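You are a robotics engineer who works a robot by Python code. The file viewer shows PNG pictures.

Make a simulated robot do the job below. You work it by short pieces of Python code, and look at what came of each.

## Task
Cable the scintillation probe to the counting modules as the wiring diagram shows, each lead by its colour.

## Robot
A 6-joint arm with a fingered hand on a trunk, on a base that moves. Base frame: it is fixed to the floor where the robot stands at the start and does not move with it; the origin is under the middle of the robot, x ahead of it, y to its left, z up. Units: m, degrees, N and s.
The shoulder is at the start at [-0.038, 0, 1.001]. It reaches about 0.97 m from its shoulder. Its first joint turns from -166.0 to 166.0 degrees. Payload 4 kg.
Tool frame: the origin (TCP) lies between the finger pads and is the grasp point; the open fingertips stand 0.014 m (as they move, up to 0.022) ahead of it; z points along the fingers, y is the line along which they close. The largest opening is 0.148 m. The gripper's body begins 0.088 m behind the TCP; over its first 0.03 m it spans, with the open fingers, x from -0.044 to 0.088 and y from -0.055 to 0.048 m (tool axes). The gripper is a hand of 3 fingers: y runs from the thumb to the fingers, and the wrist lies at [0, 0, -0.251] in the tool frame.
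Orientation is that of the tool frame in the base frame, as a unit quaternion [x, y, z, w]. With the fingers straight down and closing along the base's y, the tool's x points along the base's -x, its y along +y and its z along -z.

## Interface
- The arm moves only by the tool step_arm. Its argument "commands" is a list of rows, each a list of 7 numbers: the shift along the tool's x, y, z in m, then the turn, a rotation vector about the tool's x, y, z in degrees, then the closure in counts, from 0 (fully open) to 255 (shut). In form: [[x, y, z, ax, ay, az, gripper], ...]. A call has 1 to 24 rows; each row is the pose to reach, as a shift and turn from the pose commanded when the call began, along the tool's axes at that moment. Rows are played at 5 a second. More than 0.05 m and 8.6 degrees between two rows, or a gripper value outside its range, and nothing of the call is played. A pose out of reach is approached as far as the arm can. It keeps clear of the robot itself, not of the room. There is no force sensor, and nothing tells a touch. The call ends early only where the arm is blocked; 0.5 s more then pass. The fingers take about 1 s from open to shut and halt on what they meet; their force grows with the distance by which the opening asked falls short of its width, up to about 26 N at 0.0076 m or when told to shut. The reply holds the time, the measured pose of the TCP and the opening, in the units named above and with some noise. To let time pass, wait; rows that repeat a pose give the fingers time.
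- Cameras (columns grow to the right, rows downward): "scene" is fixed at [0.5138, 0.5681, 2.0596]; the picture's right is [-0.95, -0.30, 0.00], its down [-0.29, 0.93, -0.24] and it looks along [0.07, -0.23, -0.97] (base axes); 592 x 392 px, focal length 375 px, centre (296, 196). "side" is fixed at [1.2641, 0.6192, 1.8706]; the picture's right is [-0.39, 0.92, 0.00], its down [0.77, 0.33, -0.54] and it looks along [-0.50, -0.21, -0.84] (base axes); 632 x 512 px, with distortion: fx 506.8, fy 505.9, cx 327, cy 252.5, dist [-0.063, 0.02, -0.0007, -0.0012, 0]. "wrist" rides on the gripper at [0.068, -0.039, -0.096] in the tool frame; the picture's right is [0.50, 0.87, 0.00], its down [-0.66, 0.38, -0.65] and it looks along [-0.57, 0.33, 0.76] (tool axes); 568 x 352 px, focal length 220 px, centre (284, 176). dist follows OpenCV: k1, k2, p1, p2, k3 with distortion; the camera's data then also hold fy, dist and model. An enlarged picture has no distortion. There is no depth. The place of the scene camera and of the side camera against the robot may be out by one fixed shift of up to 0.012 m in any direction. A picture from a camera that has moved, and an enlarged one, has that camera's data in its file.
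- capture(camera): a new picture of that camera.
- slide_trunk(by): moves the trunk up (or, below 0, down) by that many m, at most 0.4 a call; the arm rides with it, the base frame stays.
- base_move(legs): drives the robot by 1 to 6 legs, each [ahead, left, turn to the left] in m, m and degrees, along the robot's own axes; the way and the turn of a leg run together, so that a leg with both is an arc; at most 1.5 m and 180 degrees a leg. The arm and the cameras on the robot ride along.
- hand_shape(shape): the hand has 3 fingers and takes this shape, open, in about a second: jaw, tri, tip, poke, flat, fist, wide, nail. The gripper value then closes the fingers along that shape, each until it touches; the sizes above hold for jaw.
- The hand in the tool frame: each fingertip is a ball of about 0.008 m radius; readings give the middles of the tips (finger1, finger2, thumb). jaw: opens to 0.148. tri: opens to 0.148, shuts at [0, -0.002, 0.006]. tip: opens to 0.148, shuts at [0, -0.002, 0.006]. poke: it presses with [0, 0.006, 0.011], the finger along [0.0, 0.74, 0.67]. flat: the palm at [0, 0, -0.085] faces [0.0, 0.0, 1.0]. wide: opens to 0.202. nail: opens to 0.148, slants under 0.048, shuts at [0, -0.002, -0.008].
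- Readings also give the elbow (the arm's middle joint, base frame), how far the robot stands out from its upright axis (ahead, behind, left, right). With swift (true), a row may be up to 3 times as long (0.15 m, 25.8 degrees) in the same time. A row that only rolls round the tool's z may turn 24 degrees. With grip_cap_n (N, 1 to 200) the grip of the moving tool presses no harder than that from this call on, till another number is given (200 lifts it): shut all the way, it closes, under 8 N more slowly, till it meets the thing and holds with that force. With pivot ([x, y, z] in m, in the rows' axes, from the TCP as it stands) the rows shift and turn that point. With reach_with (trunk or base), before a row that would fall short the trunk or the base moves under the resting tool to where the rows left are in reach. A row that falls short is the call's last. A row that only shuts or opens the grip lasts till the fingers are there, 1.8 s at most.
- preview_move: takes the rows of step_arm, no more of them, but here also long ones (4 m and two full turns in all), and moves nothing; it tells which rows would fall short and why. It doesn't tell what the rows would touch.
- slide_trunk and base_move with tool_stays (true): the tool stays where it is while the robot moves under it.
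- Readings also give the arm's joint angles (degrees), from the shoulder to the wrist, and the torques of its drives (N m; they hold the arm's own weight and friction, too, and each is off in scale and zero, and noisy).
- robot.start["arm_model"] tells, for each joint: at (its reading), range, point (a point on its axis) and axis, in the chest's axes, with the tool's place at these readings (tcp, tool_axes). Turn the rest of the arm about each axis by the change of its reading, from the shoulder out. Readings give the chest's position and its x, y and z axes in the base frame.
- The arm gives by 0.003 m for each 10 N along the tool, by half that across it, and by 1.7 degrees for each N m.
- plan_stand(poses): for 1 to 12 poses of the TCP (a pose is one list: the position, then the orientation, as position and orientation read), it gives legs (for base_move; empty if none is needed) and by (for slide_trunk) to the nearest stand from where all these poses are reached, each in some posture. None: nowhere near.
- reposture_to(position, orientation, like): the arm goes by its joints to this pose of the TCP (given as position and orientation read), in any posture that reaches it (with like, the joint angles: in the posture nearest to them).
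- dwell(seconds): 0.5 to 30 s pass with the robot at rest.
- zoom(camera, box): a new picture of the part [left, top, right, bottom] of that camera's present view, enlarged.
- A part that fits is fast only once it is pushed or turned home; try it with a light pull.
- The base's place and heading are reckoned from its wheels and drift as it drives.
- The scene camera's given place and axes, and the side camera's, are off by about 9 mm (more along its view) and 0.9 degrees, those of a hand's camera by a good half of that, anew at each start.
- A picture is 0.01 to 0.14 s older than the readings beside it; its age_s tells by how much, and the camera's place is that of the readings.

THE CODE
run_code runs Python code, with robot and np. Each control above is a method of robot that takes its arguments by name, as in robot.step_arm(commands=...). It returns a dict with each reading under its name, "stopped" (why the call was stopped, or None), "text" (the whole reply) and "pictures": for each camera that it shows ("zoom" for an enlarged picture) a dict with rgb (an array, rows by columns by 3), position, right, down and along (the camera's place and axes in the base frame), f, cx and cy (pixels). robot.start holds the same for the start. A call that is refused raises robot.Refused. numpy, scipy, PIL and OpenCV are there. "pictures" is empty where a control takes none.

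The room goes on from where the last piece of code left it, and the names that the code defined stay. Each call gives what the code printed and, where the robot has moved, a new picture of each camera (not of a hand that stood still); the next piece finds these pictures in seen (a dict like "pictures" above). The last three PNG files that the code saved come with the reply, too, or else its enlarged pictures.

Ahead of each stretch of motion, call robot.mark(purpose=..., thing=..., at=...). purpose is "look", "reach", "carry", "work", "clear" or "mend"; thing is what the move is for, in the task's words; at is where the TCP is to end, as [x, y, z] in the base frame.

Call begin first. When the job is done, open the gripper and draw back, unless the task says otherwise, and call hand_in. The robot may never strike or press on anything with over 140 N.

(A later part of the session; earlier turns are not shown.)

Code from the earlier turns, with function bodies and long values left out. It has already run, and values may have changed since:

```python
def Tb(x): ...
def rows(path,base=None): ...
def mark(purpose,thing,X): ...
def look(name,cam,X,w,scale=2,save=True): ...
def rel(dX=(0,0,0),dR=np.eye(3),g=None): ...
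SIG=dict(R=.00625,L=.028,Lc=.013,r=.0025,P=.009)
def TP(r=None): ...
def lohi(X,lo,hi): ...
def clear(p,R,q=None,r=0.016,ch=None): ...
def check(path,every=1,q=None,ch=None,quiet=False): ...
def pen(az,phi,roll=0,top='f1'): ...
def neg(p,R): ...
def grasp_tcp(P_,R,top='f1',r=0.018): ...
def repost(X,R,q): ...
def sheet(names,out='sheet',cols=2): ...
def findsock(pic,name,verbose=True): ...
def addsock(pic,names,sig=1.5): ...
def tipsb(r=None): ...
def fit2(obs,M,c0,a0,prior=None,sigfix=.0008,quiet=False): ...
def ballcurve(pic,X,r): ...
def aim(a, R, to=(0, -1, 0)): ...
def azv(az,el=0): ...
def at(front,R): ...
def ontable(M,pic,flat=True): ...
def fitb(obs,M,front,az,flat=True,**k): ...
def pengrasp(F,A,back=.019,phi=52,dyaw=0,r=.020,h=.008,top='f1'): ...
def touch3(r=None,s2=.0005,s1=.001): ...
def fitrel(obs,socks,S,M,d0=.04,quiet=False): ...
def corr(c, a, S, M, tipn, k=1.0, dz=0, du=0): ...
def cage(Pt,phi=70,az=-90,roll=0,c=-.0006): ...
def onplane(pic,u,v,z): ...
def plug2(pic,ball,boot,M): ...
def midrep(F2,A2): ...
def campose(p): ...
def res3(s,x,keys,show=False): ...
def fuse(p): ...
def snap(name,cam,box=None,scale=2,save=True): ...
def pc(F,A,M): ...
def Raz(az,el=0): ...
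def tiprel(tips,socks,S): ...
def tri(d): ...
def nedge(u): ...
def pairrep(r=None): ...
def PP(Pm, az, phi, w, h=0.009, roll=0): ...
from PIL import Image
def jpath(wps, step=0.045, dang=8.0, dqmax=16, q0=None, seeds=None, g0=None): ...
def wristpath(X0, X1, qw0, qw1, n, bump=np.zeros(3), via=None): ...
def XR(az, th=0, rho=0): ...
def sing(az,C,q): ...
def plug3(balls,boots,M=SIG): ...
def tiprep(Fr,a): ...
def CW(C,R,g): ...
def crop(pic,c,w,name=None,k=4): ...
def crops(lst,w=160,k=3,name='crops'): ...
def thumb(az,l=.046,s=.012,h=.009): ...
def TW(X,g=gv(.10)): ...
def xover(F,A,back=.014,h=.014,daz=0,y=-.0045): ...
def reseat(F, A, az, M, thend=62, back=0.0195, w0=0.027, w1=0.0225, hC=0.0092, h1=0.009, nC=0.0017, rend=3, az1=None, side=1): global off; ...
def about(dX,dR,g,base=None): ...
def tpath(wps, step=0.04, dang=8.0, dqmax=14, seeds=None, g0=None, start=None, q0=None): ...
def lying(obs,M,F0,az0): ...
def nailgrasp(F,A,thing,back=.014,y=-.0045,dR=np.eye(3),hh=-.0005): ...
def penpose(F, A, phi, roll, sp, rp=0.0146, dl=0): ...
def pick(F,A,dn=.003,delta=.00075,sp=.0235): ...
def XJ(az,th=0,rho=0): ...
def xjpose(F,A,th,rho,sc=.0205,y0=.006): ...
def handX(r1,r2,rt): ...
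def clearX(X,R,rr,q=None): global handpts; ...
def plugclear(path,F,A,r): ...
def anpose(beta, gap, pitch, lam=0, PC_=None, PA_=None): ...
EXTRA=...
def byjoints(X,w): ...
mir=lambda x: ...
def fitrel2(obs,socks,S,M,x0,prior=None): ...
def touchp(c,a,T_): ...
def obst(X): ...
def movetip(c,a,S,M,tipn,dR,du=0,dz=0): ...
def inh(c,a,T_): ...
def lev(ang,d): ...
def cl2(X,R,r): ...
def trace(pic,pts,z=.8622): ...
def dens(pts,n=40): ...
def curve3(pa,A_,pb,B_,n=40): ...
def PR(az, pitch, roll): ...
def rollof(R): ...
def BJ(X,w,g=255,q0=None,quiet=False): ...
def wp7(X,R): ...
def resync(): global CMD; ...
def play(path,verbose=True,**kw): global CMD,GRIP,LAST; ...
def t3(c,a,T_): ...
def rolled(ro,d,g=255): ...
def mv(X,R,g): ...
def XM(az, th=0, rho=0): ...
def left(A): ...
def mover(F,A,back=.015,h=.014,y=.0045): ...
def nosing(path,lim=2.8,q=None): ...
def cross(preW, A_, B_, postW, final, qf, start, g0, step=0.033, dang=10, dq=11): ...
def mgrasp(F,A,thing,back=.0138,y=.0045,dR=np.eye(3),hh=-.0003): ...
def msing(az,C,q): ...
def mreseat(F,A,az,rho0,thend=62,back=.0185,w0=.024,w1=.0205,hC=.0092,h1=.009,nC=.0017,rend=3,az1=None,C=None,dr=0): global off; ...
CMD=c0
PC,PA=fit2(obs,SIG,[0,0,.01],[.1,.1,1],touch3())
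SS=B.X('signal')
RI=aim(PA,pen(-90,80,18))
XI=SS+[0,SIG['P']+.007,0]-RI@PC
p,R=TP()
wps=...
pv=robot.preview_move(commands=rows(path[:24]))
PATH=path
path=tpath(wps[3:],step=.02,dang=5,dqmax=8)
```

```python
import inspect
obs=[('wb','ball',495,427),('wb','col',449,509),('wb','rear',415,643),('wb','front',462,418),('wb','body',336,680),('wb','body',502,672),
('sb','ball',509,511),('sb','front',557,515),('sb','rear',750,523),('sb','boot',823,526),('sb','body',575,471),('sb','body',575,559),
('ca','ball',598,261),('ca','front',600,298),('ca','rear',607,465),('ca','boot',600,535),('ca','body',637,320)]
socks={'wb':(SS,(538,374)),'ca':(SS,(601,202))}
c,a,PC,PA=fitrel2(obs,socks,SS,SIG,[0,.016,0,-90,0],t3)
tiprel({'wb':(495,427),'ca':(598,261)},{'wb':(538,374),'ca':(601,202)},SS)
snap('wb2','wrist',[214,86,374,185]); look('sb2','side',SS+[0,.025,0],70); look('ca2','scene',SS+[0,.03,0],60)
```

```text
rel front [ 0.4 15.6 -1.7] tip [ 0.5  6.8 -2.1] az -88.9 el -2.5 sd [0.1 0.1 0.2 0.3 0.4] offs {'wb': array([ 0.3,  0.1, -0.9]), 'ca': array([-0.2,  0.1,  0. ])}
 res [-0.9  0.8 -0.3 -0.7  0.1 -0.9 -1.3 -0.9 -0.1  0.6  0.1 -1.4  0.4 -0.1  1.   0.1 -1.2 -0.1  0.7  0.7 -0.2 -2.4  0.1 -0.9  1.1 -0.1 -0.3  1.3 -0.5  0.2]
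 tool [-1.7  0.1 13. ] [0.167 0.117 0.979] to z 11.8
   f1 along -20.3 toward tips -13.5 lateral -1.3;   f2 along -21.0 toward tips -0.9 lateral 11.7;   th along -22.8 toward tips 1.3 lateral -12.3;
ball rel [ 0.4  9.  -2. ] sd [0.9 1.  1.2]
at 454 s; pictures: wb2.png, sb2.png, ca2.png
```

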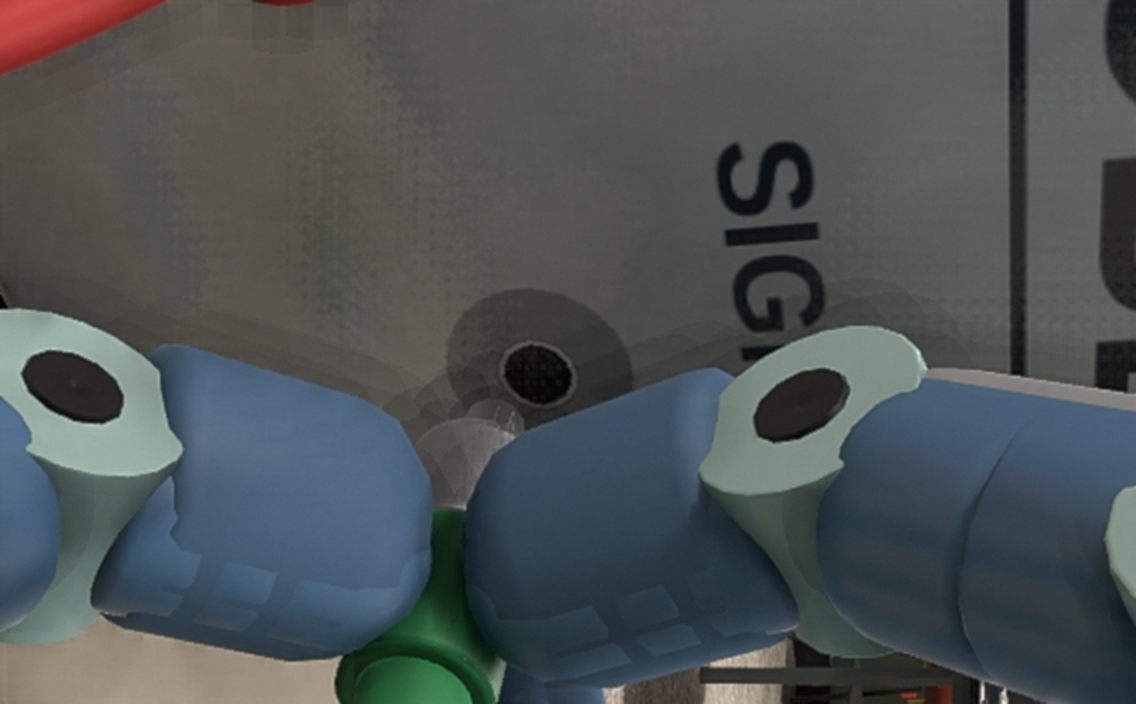

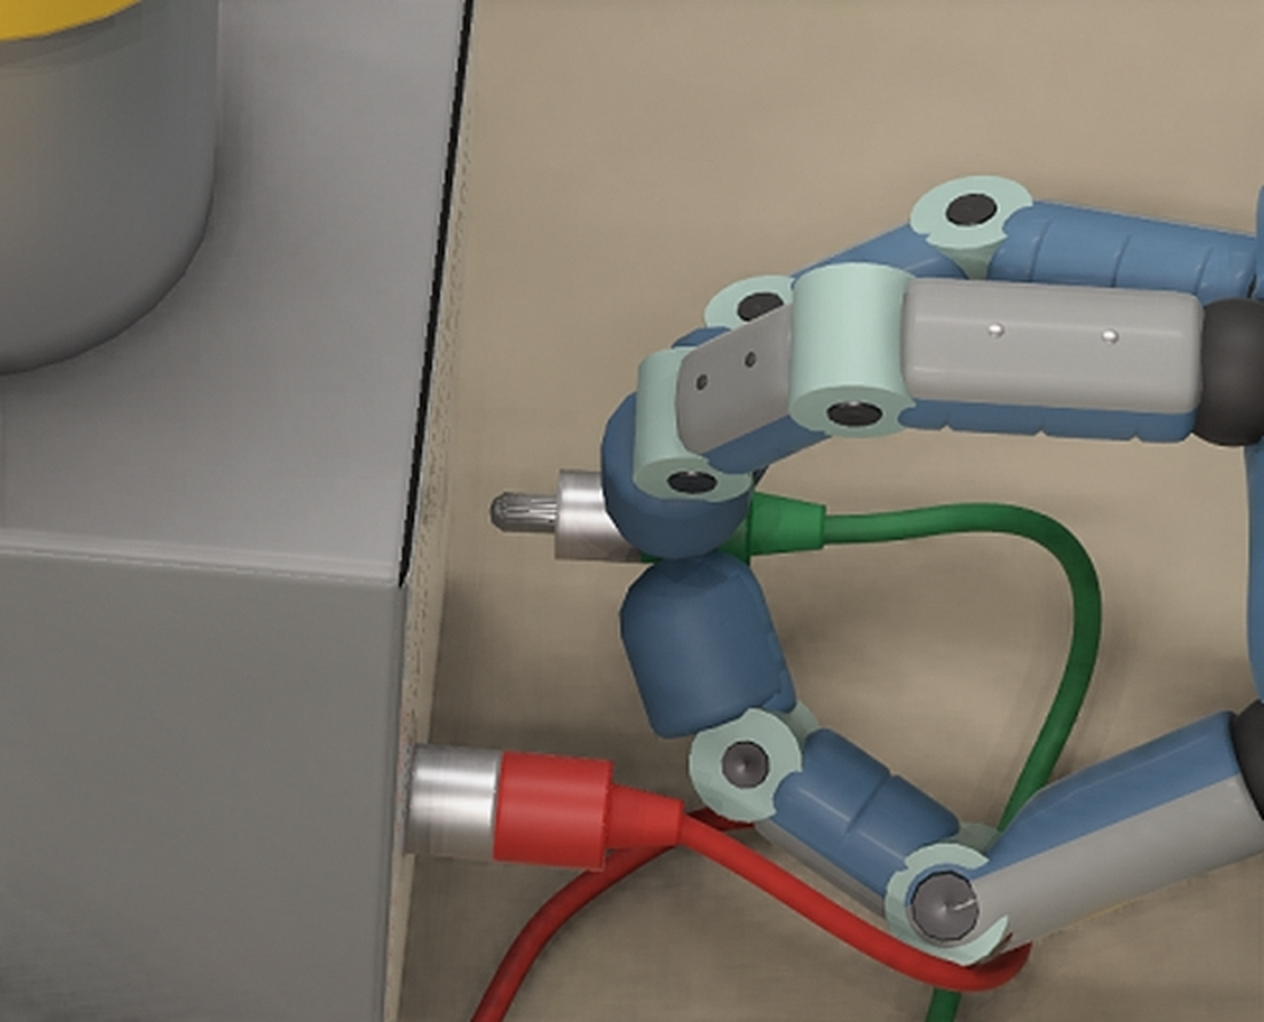

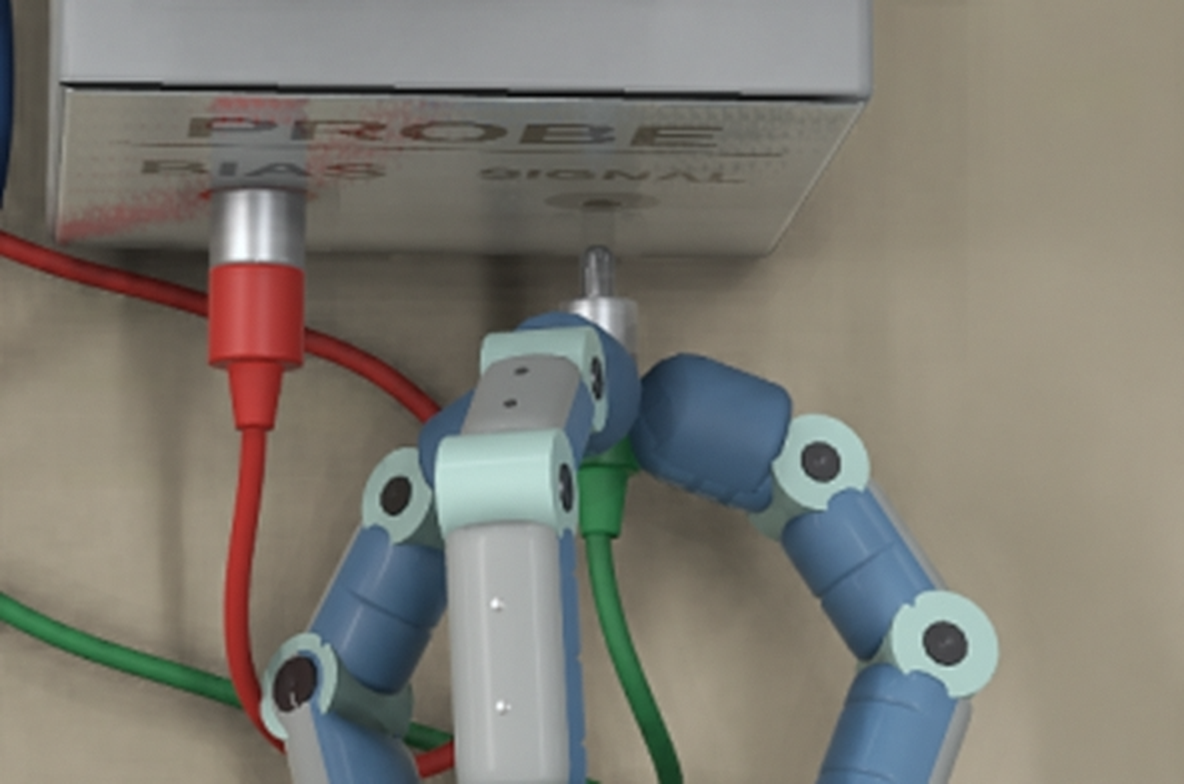

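```python
print(EXTRA.keys() if hasattr(EXTRA,'keys') else EXTRA)
wp=corr(c,a,SS,SIG,.003); print(wp[0], Tb(CMD[0]))
check([wp])
print(robot.preview_move(commands=rows([wp]))['text'][:600])
```

```text
dict_keys(['green', 'gcord', 'blue', 'bcord', 'yellow', 'red', 'yfar', 'rplug', 'rup', 'rlow'])
[-0.0491  0.2596  0.9172] [-0.0489  0.2633  0.9161]
0 [-0.049  0.26   0.917] [ 56.  56. 132. -52. -89.  35.] dq 3 
rows 1 max dq 3 {'table': (11, 'f270', 0), 'bin': (253, 'f30', 0), 'diag': (263, 'f30', 0), 'probe': (17, 'f30', 0), 'sign': (375, 'cam', 0), 'green': (274, 'f270', 0), 'gcord': (136, 'f270', 0), 'blue': (214, 'f30', 0), 'bcord': (59, 'f270', 0), 'yellow': (263, 'f30', 0), 'red': (340, 'f270', 0), 'yfar': (446, 'cam', 0), 'rplug': (19, 'f270', 0), 'rup': (-7, 'f270', 0), 'rlow': (14, 'f270', 0)}
every row is in reach
fingertips at the last pose, as now bent (base frame): [[0.496, 0.389, 0.926], [0.481, 0.385, 0.916], [0.501, 0.393, 0.909]]
at 454 s; pictures: scene, wrist, side
```

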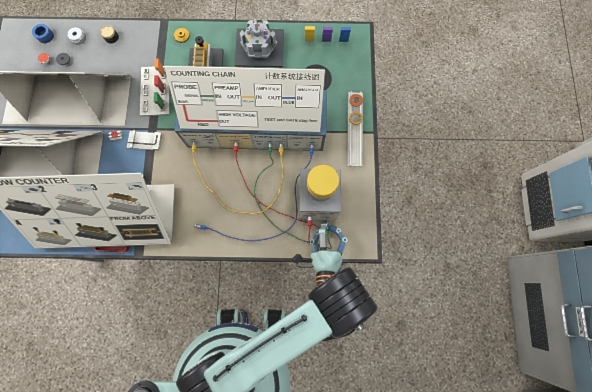

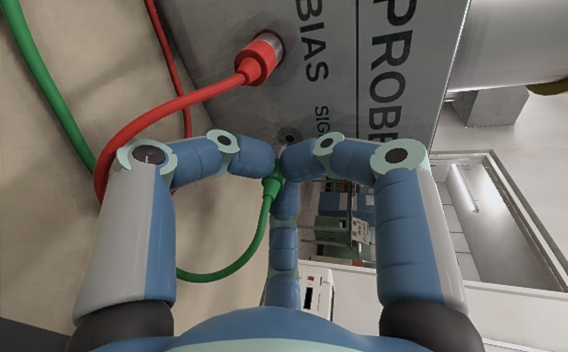

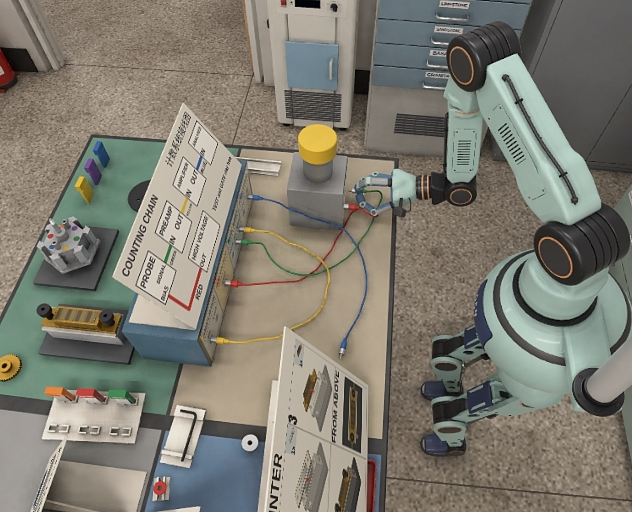

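```python
wp=corr(c,a,SS,SIG,.003,k=.8)
mark('carry','green lead',wp[0])
play([wp])
snap('wb','wrist',[214,86,374,185]); look('sb','side',SS+[0,.025,0],70); look('ca','scene',SS+[0,.03,0],60)
```

```text
t 455.0 stopped None TCP [-0.0485  0.2591  0.9151] z [-0.0409 -0.9781 -0.2043] yaz -169.5 w 0.0094
  cmd-meas mm [-0.5912  0.5595  2.296 ] deg [ 0.2343  0.1073 -0.0613]
  tips [[0.0064, 0.0042, -0.0097], [-0.0108, 0.0079, -0.0083], [0.0005, -0.0134, -0.0091]] q [56.2, 55.7, 0.0, 132.3, -52.5, -88.7, 35.7] tau [0.49, -20.28, -0.26, -0.76, 0.06, -0.81, 0.06]
at 455 s; pictures: scene, wrist, side, wb.png, sb.png, ca.png
```

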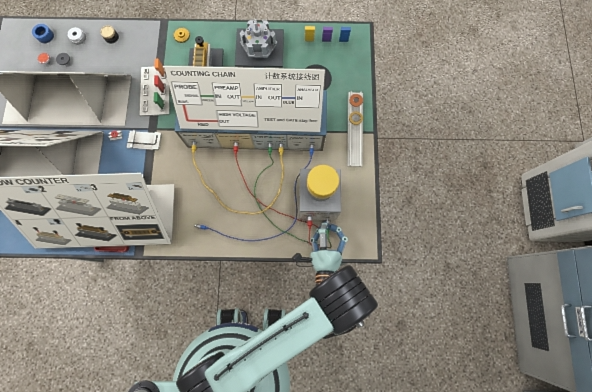

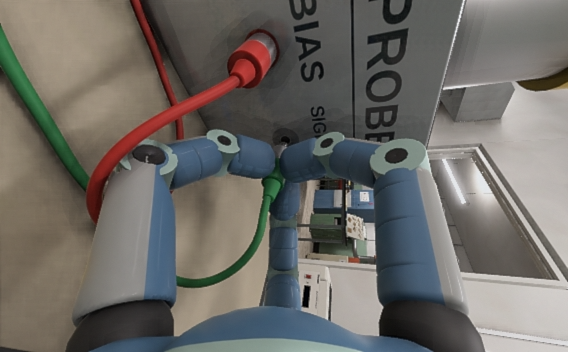

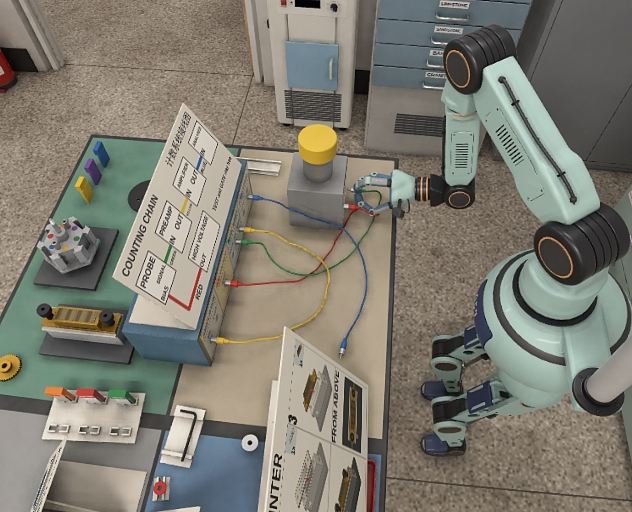

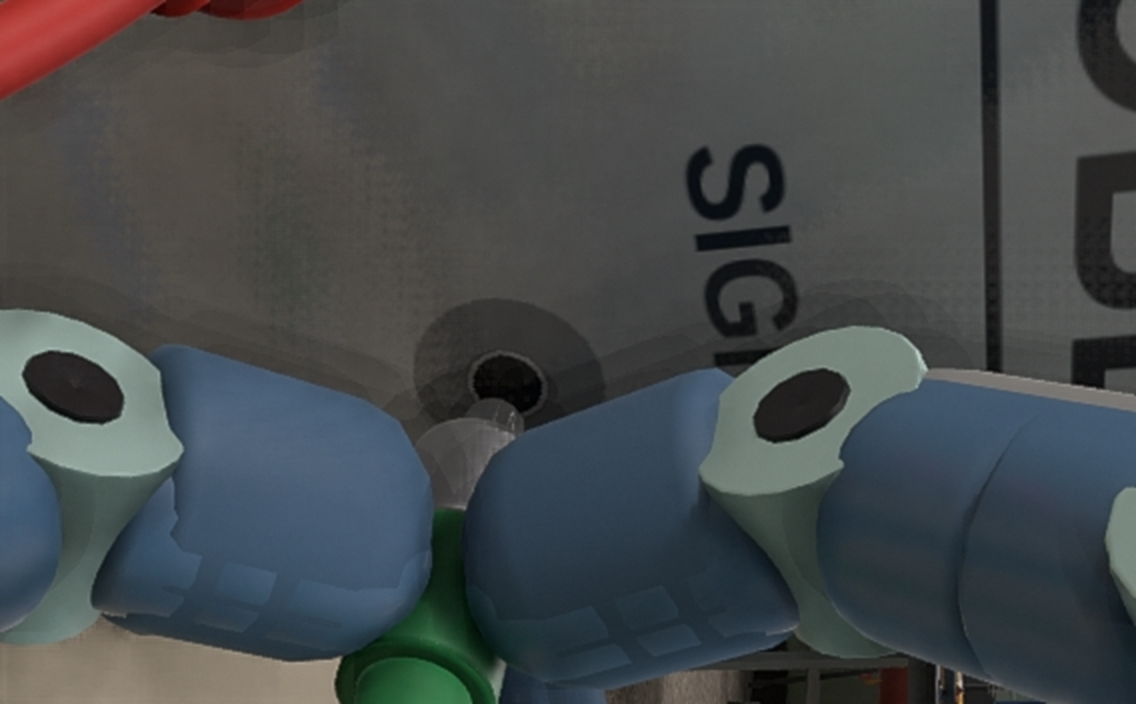

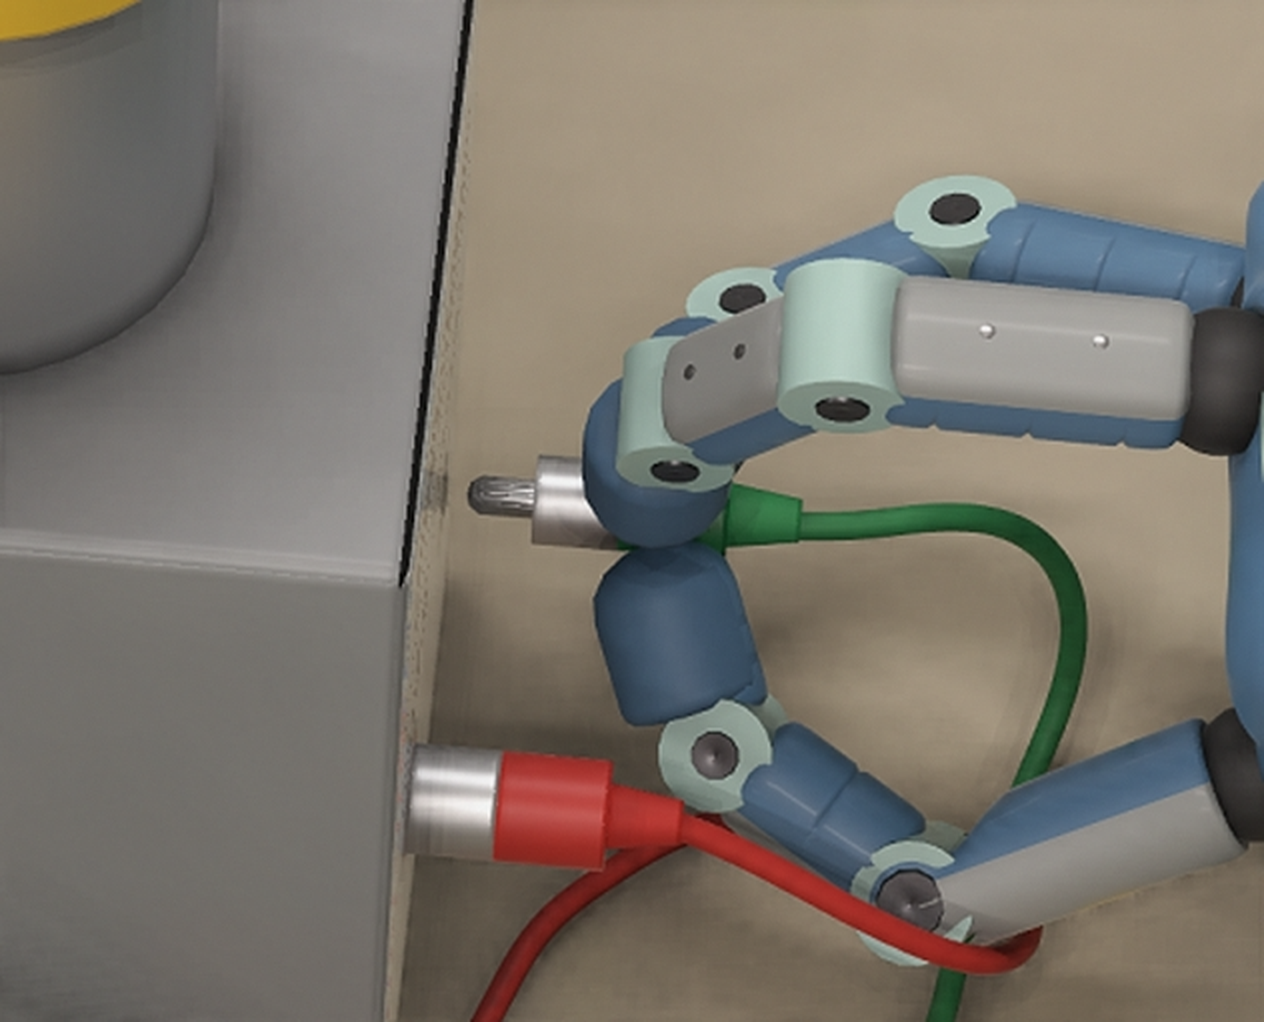

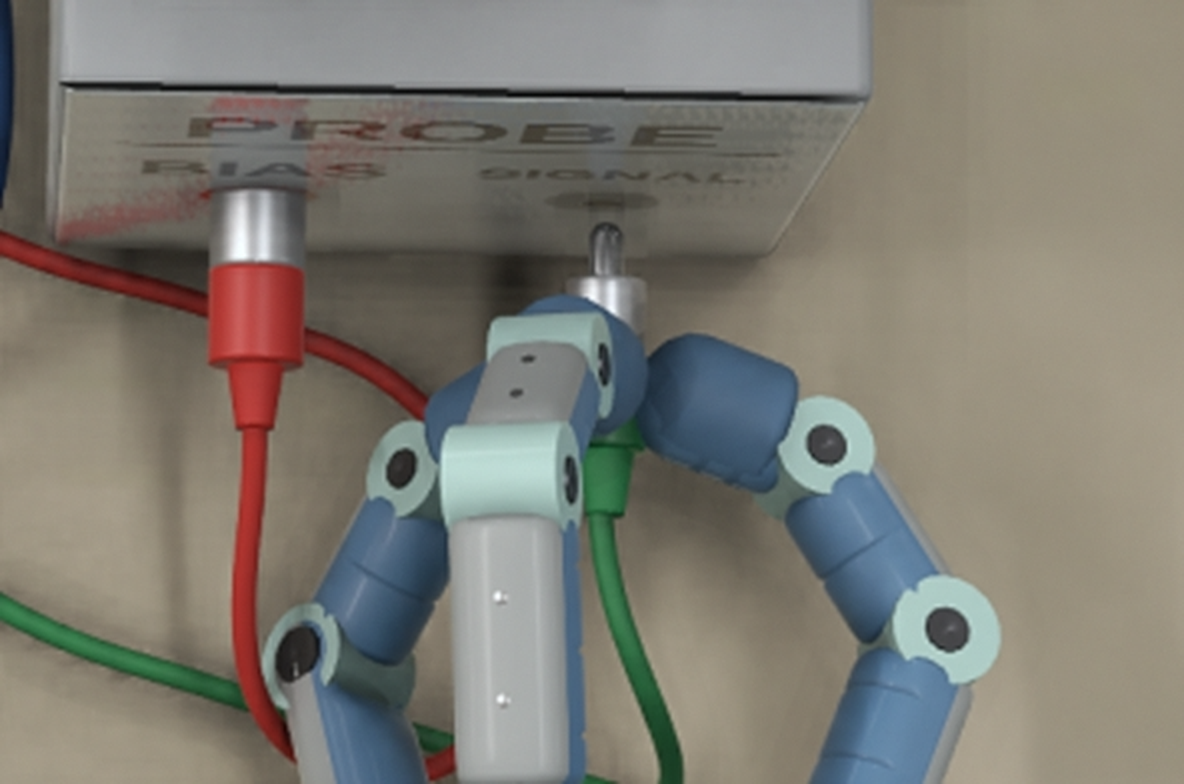

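```python
obs=[('wb','ball',495,425),('wb','col',449,509),('wb','rear',415,642),('wb','front',462,418),('wb','body',336,680),('wb','body',502,672),
('sb','ball',487,495),('sb','front',534,500),('sb','rear',726,512),('sb','boot',801,521),('sb','body',555,457),('sb','body',555,545),
('ca','ball',606,238),('ca','front',607,278),('ca','rear',611,443),('ca','boot',604,515),('ca','body',647,300)]
socks={'wb':(SS,(507,384)),'ca':(SS,(601,202))}
c,a,PC,PA=fitrel2(obs,socks,SS,SIG,[0,.012,0,-90,0],t3)
tiprel({'wb':(495,425),'ca':(606,238)},{'wb':(507,384),'ca':(601,202)},SS)
r=robot.capture(camera='wrist'); print(r['text'][:500]); print(Tb(np.array(r['position'])) if 'position' in r else r.keys())
```

```text
rel front [-0.8 12.2 -0.2] tip [-0.8  3.4 -0.3] az -89.9 el -0.5 sd [0.1 0.1 0.2 0.3 0.5] offs {'wb': array([-0.6,  0.4,  0. ]), 'ca': array([-0.2,  0.1,  0. ])}
 res [-1.5  1.4 -0.7 -1.   0.5 -1.3 -1.5 -0.9 -0.4  0.1  0.4 -1.2  1.  -0.3  0.2  0.3 -1.4 -0.   0.2  0.8 -0.2 -3.1  1.  -0.5  0.4 -0.   0.8  0.4 -1.2  0.9]
 tool [-1.5  1.  12. ] [0.163 0.117 0.98 ] to z 11.6
   f1 along -19.6 toward tips -12.5 lateral -2.1;   f2 along -20.5 toward tips -0.6 lateral 11.0;   th along -22.0 toward tips 2.4 lateral -12.9;
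ball rel [-0.7  5.6 -0.2] sd [0.9 1.  1.2]
taken
dict_keys(['stopped', 'text', 'taken', 'pictures'])
at 455 s; pictures: none, as the robot has not moved
```

```python
path=[rel((.0007,-d,.0002)) for d in (.002,.005,.009,.013,.017,.0202)]
mark('work','green lead',path[-1][0])
play(path,grip_cap_n=18)
look('sb','side',SS+[0,.025,0],70); look('ca','scene',SS+[0,.03,0],60); snap('wb','wrist',[214,86,374,185])
```

```text
t 456.4 stopped None TCP [-0.048   0.2459  0.9177] z [-0.0423 -0.9778 -0.205 ] yaz -169.5 w 0.0095
  cmd-meas mm [-0.4817 -6.4624 -0.104 ] deg [0.1888 0.0308 0.0022]
  tips [[0.0075, 0.0037, -0.0104], [-0.0122, 0.0088, -0.009], [0.001, -0.0125, -0.0093]] q [53.8, 55.3, 0.0, 131.2, -49.9, -87.9, 37.1] tau [-5.75, -22.94, -0.46, -3.21, -1.04, -0.84, 0.18]
at 456 s; pictures: scene, wrist, side, sb.png, ca.png, wb.png
```

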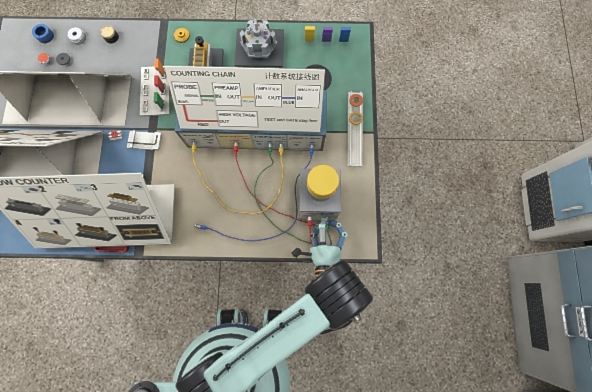

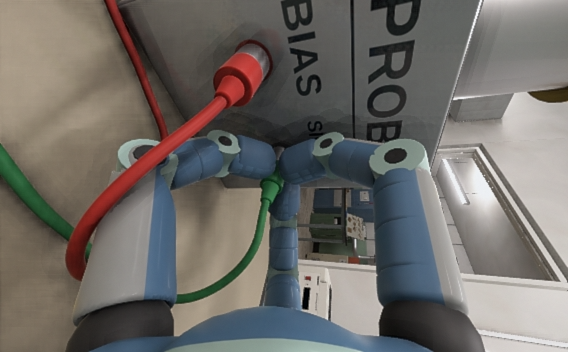

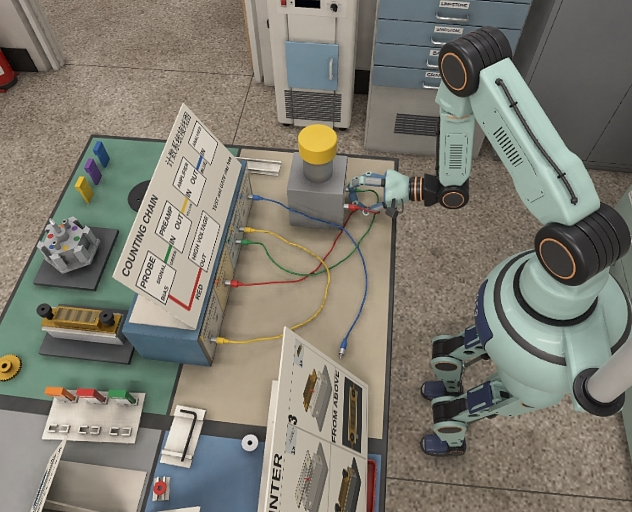

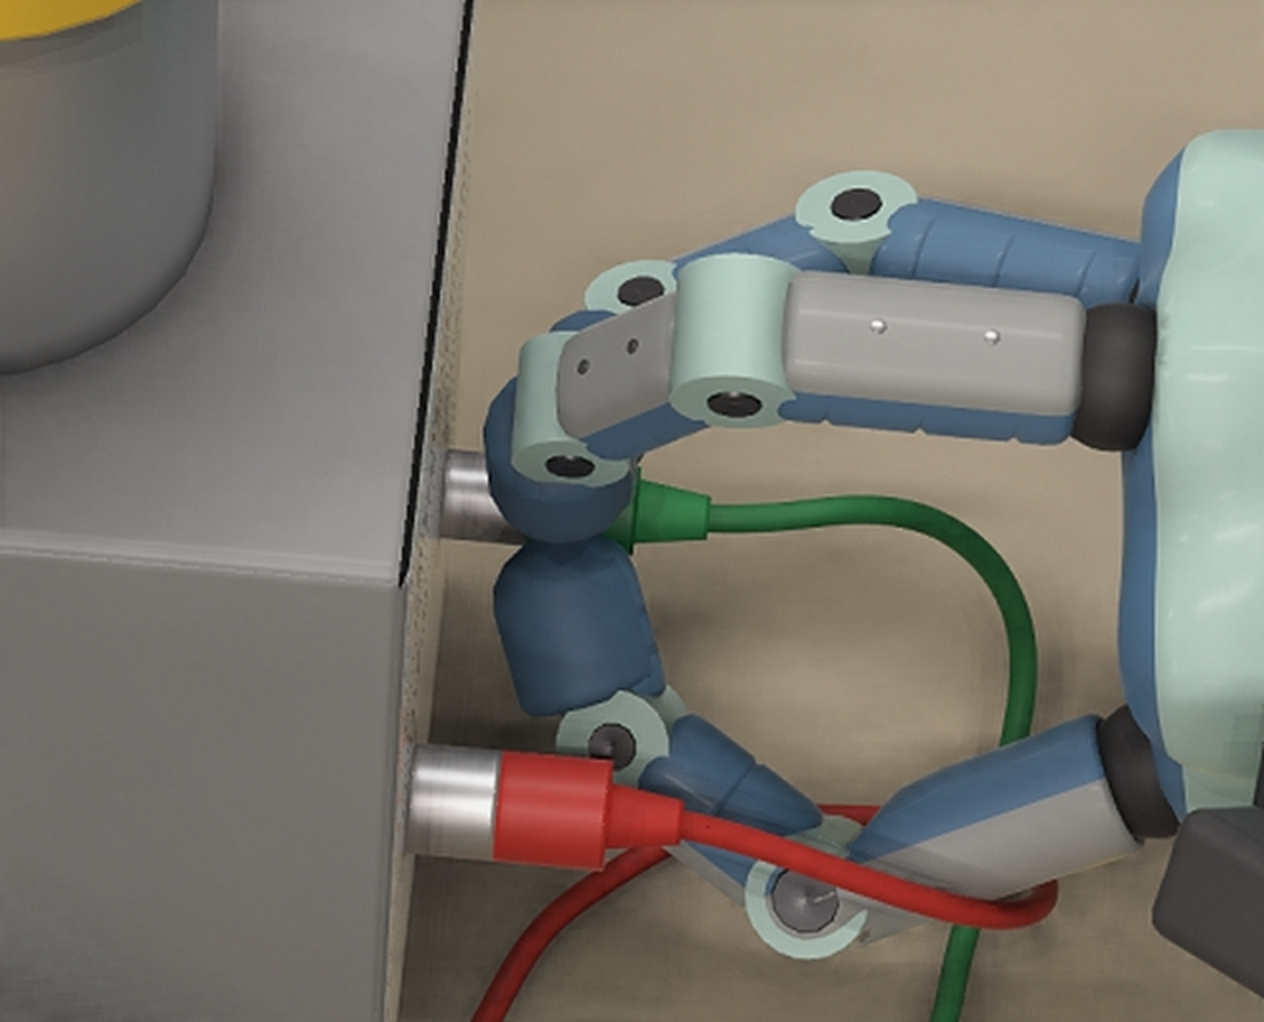

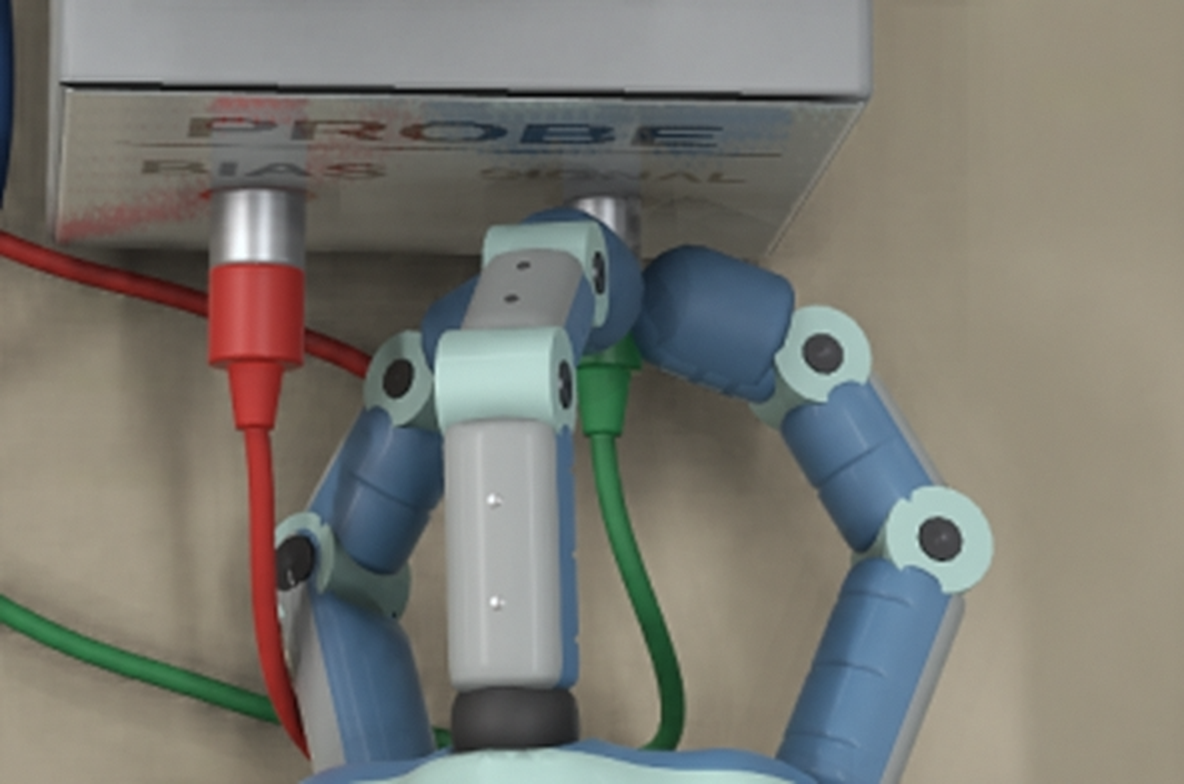

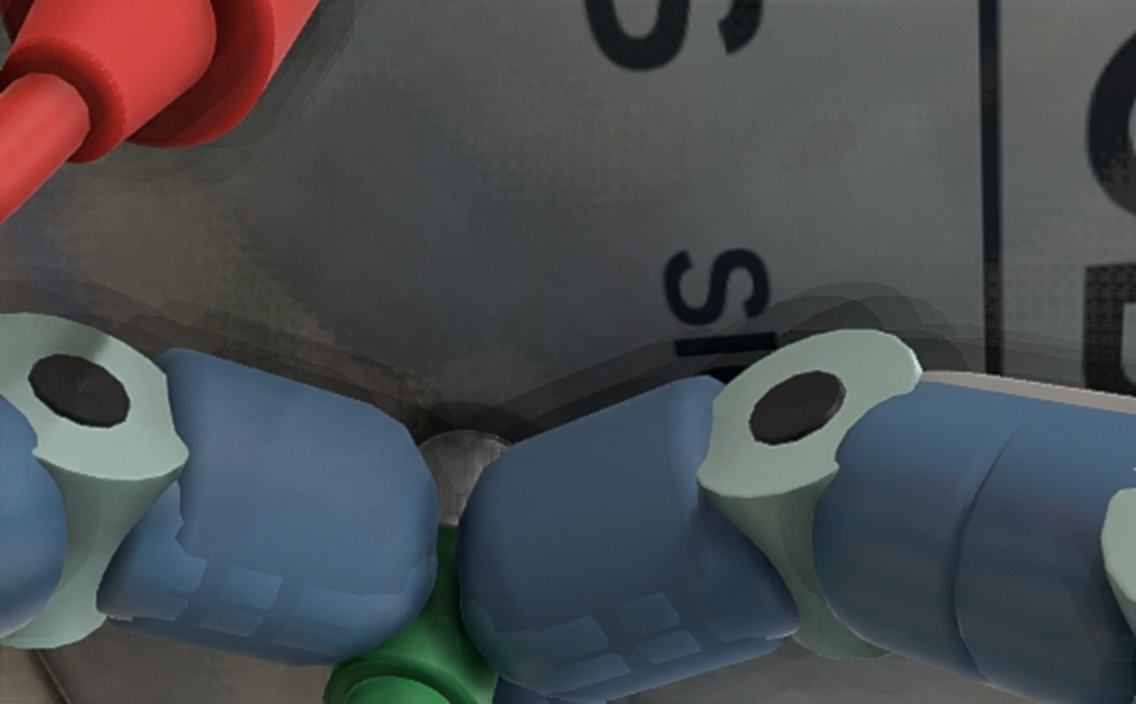

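```python
path=[rel((0,d,0)) for d in (.005,.0105)]
mark('work','green lead',path[-1][0])
play(path)
look('sb','side',SS+[0,.025,0],70); look('ca','scene',SS+[0,.03,0],60)
```

```text
t 457.0 stopped None TCP [-0.0491  0.2461  0.9175] z [-0.0397 -0.9782 -0.204 ] yaz -169.4 w 0.0076
  cmd-meas mm [0.6934 3.7746 0.096 ] deg [ 0.2479  0.0365 -0.148 ]
  tips [[0.0071, 0.0041, -0.0102], [-0.0108, 0.0078, -0.0086], [0.001, -0.0125, -0.0093]] q [54.5, 55.5, 0.0, 131.3, -50.9, -88.2, 36.7] tau [2.99, -18.23, -0.26, -0.15, 0.12, -0.18, 0.01]
at 457 s; pictures: scene, wrist, side, sb.png, ca.png
```

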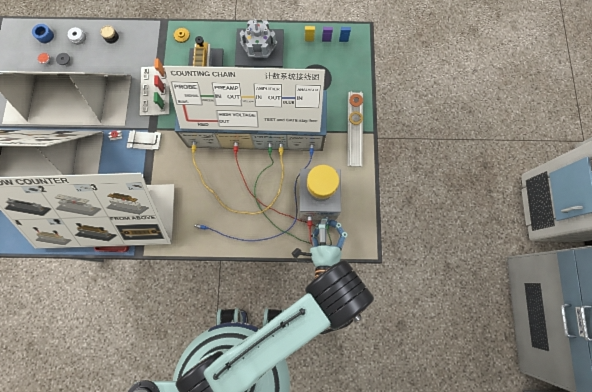

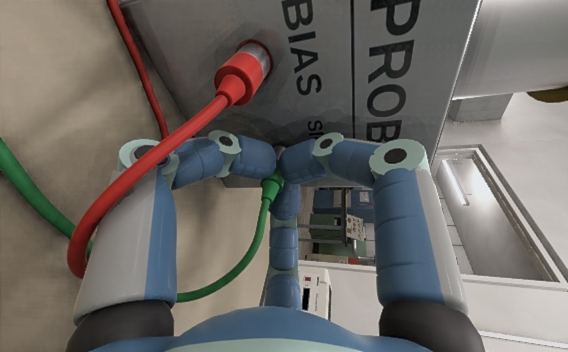

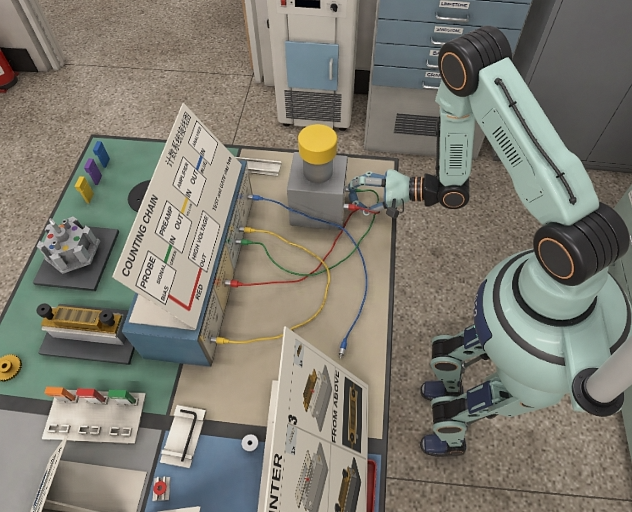

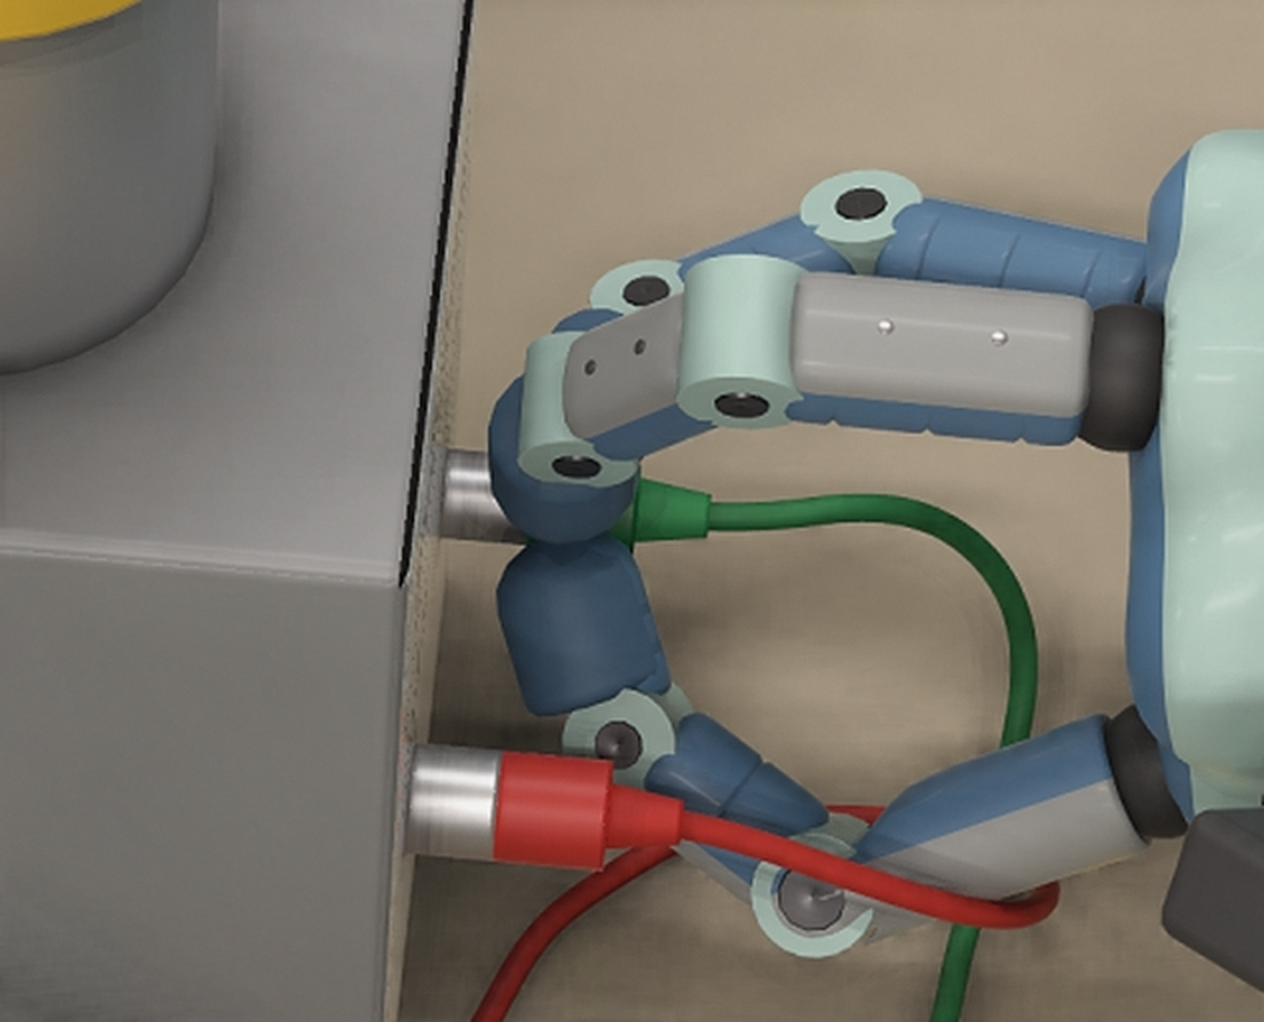

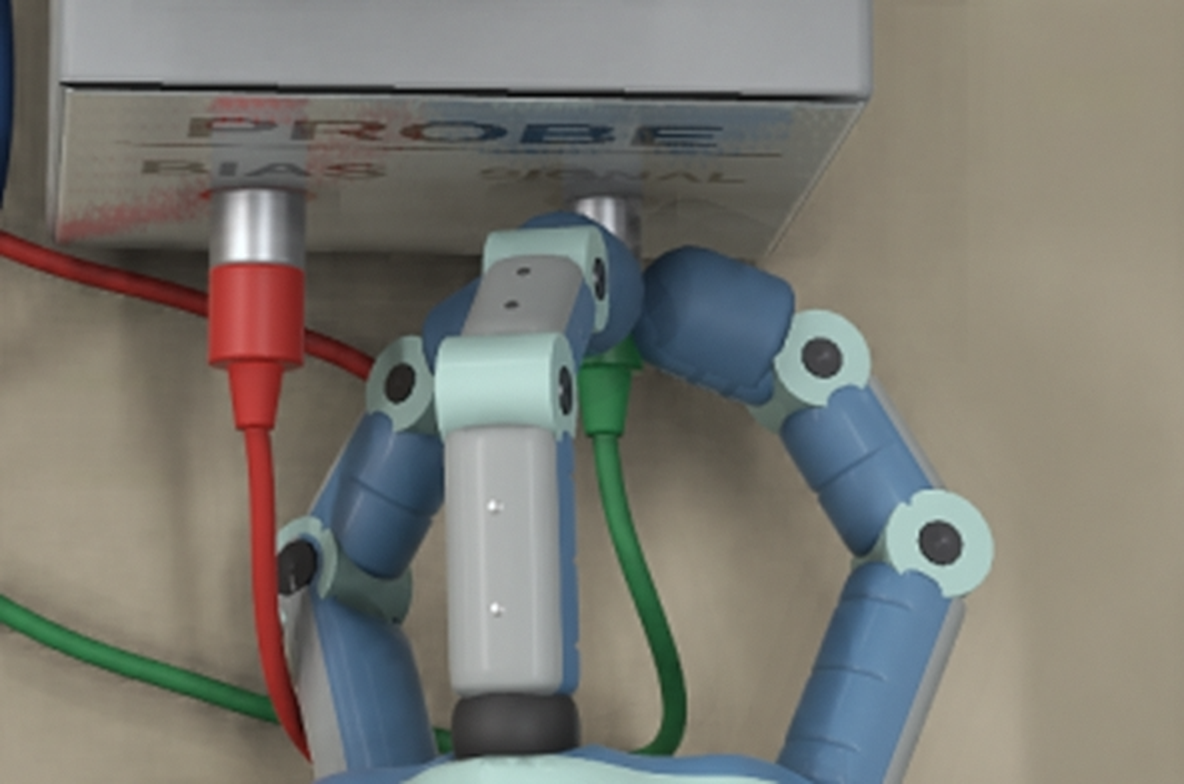

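```python
Xb=np.array([.35,.268,.866])
look('s1','side',Xb,60); look('c1','scene',Xb,50)
```

```text
at 457 s; pictures: s1.png, c1.png
```

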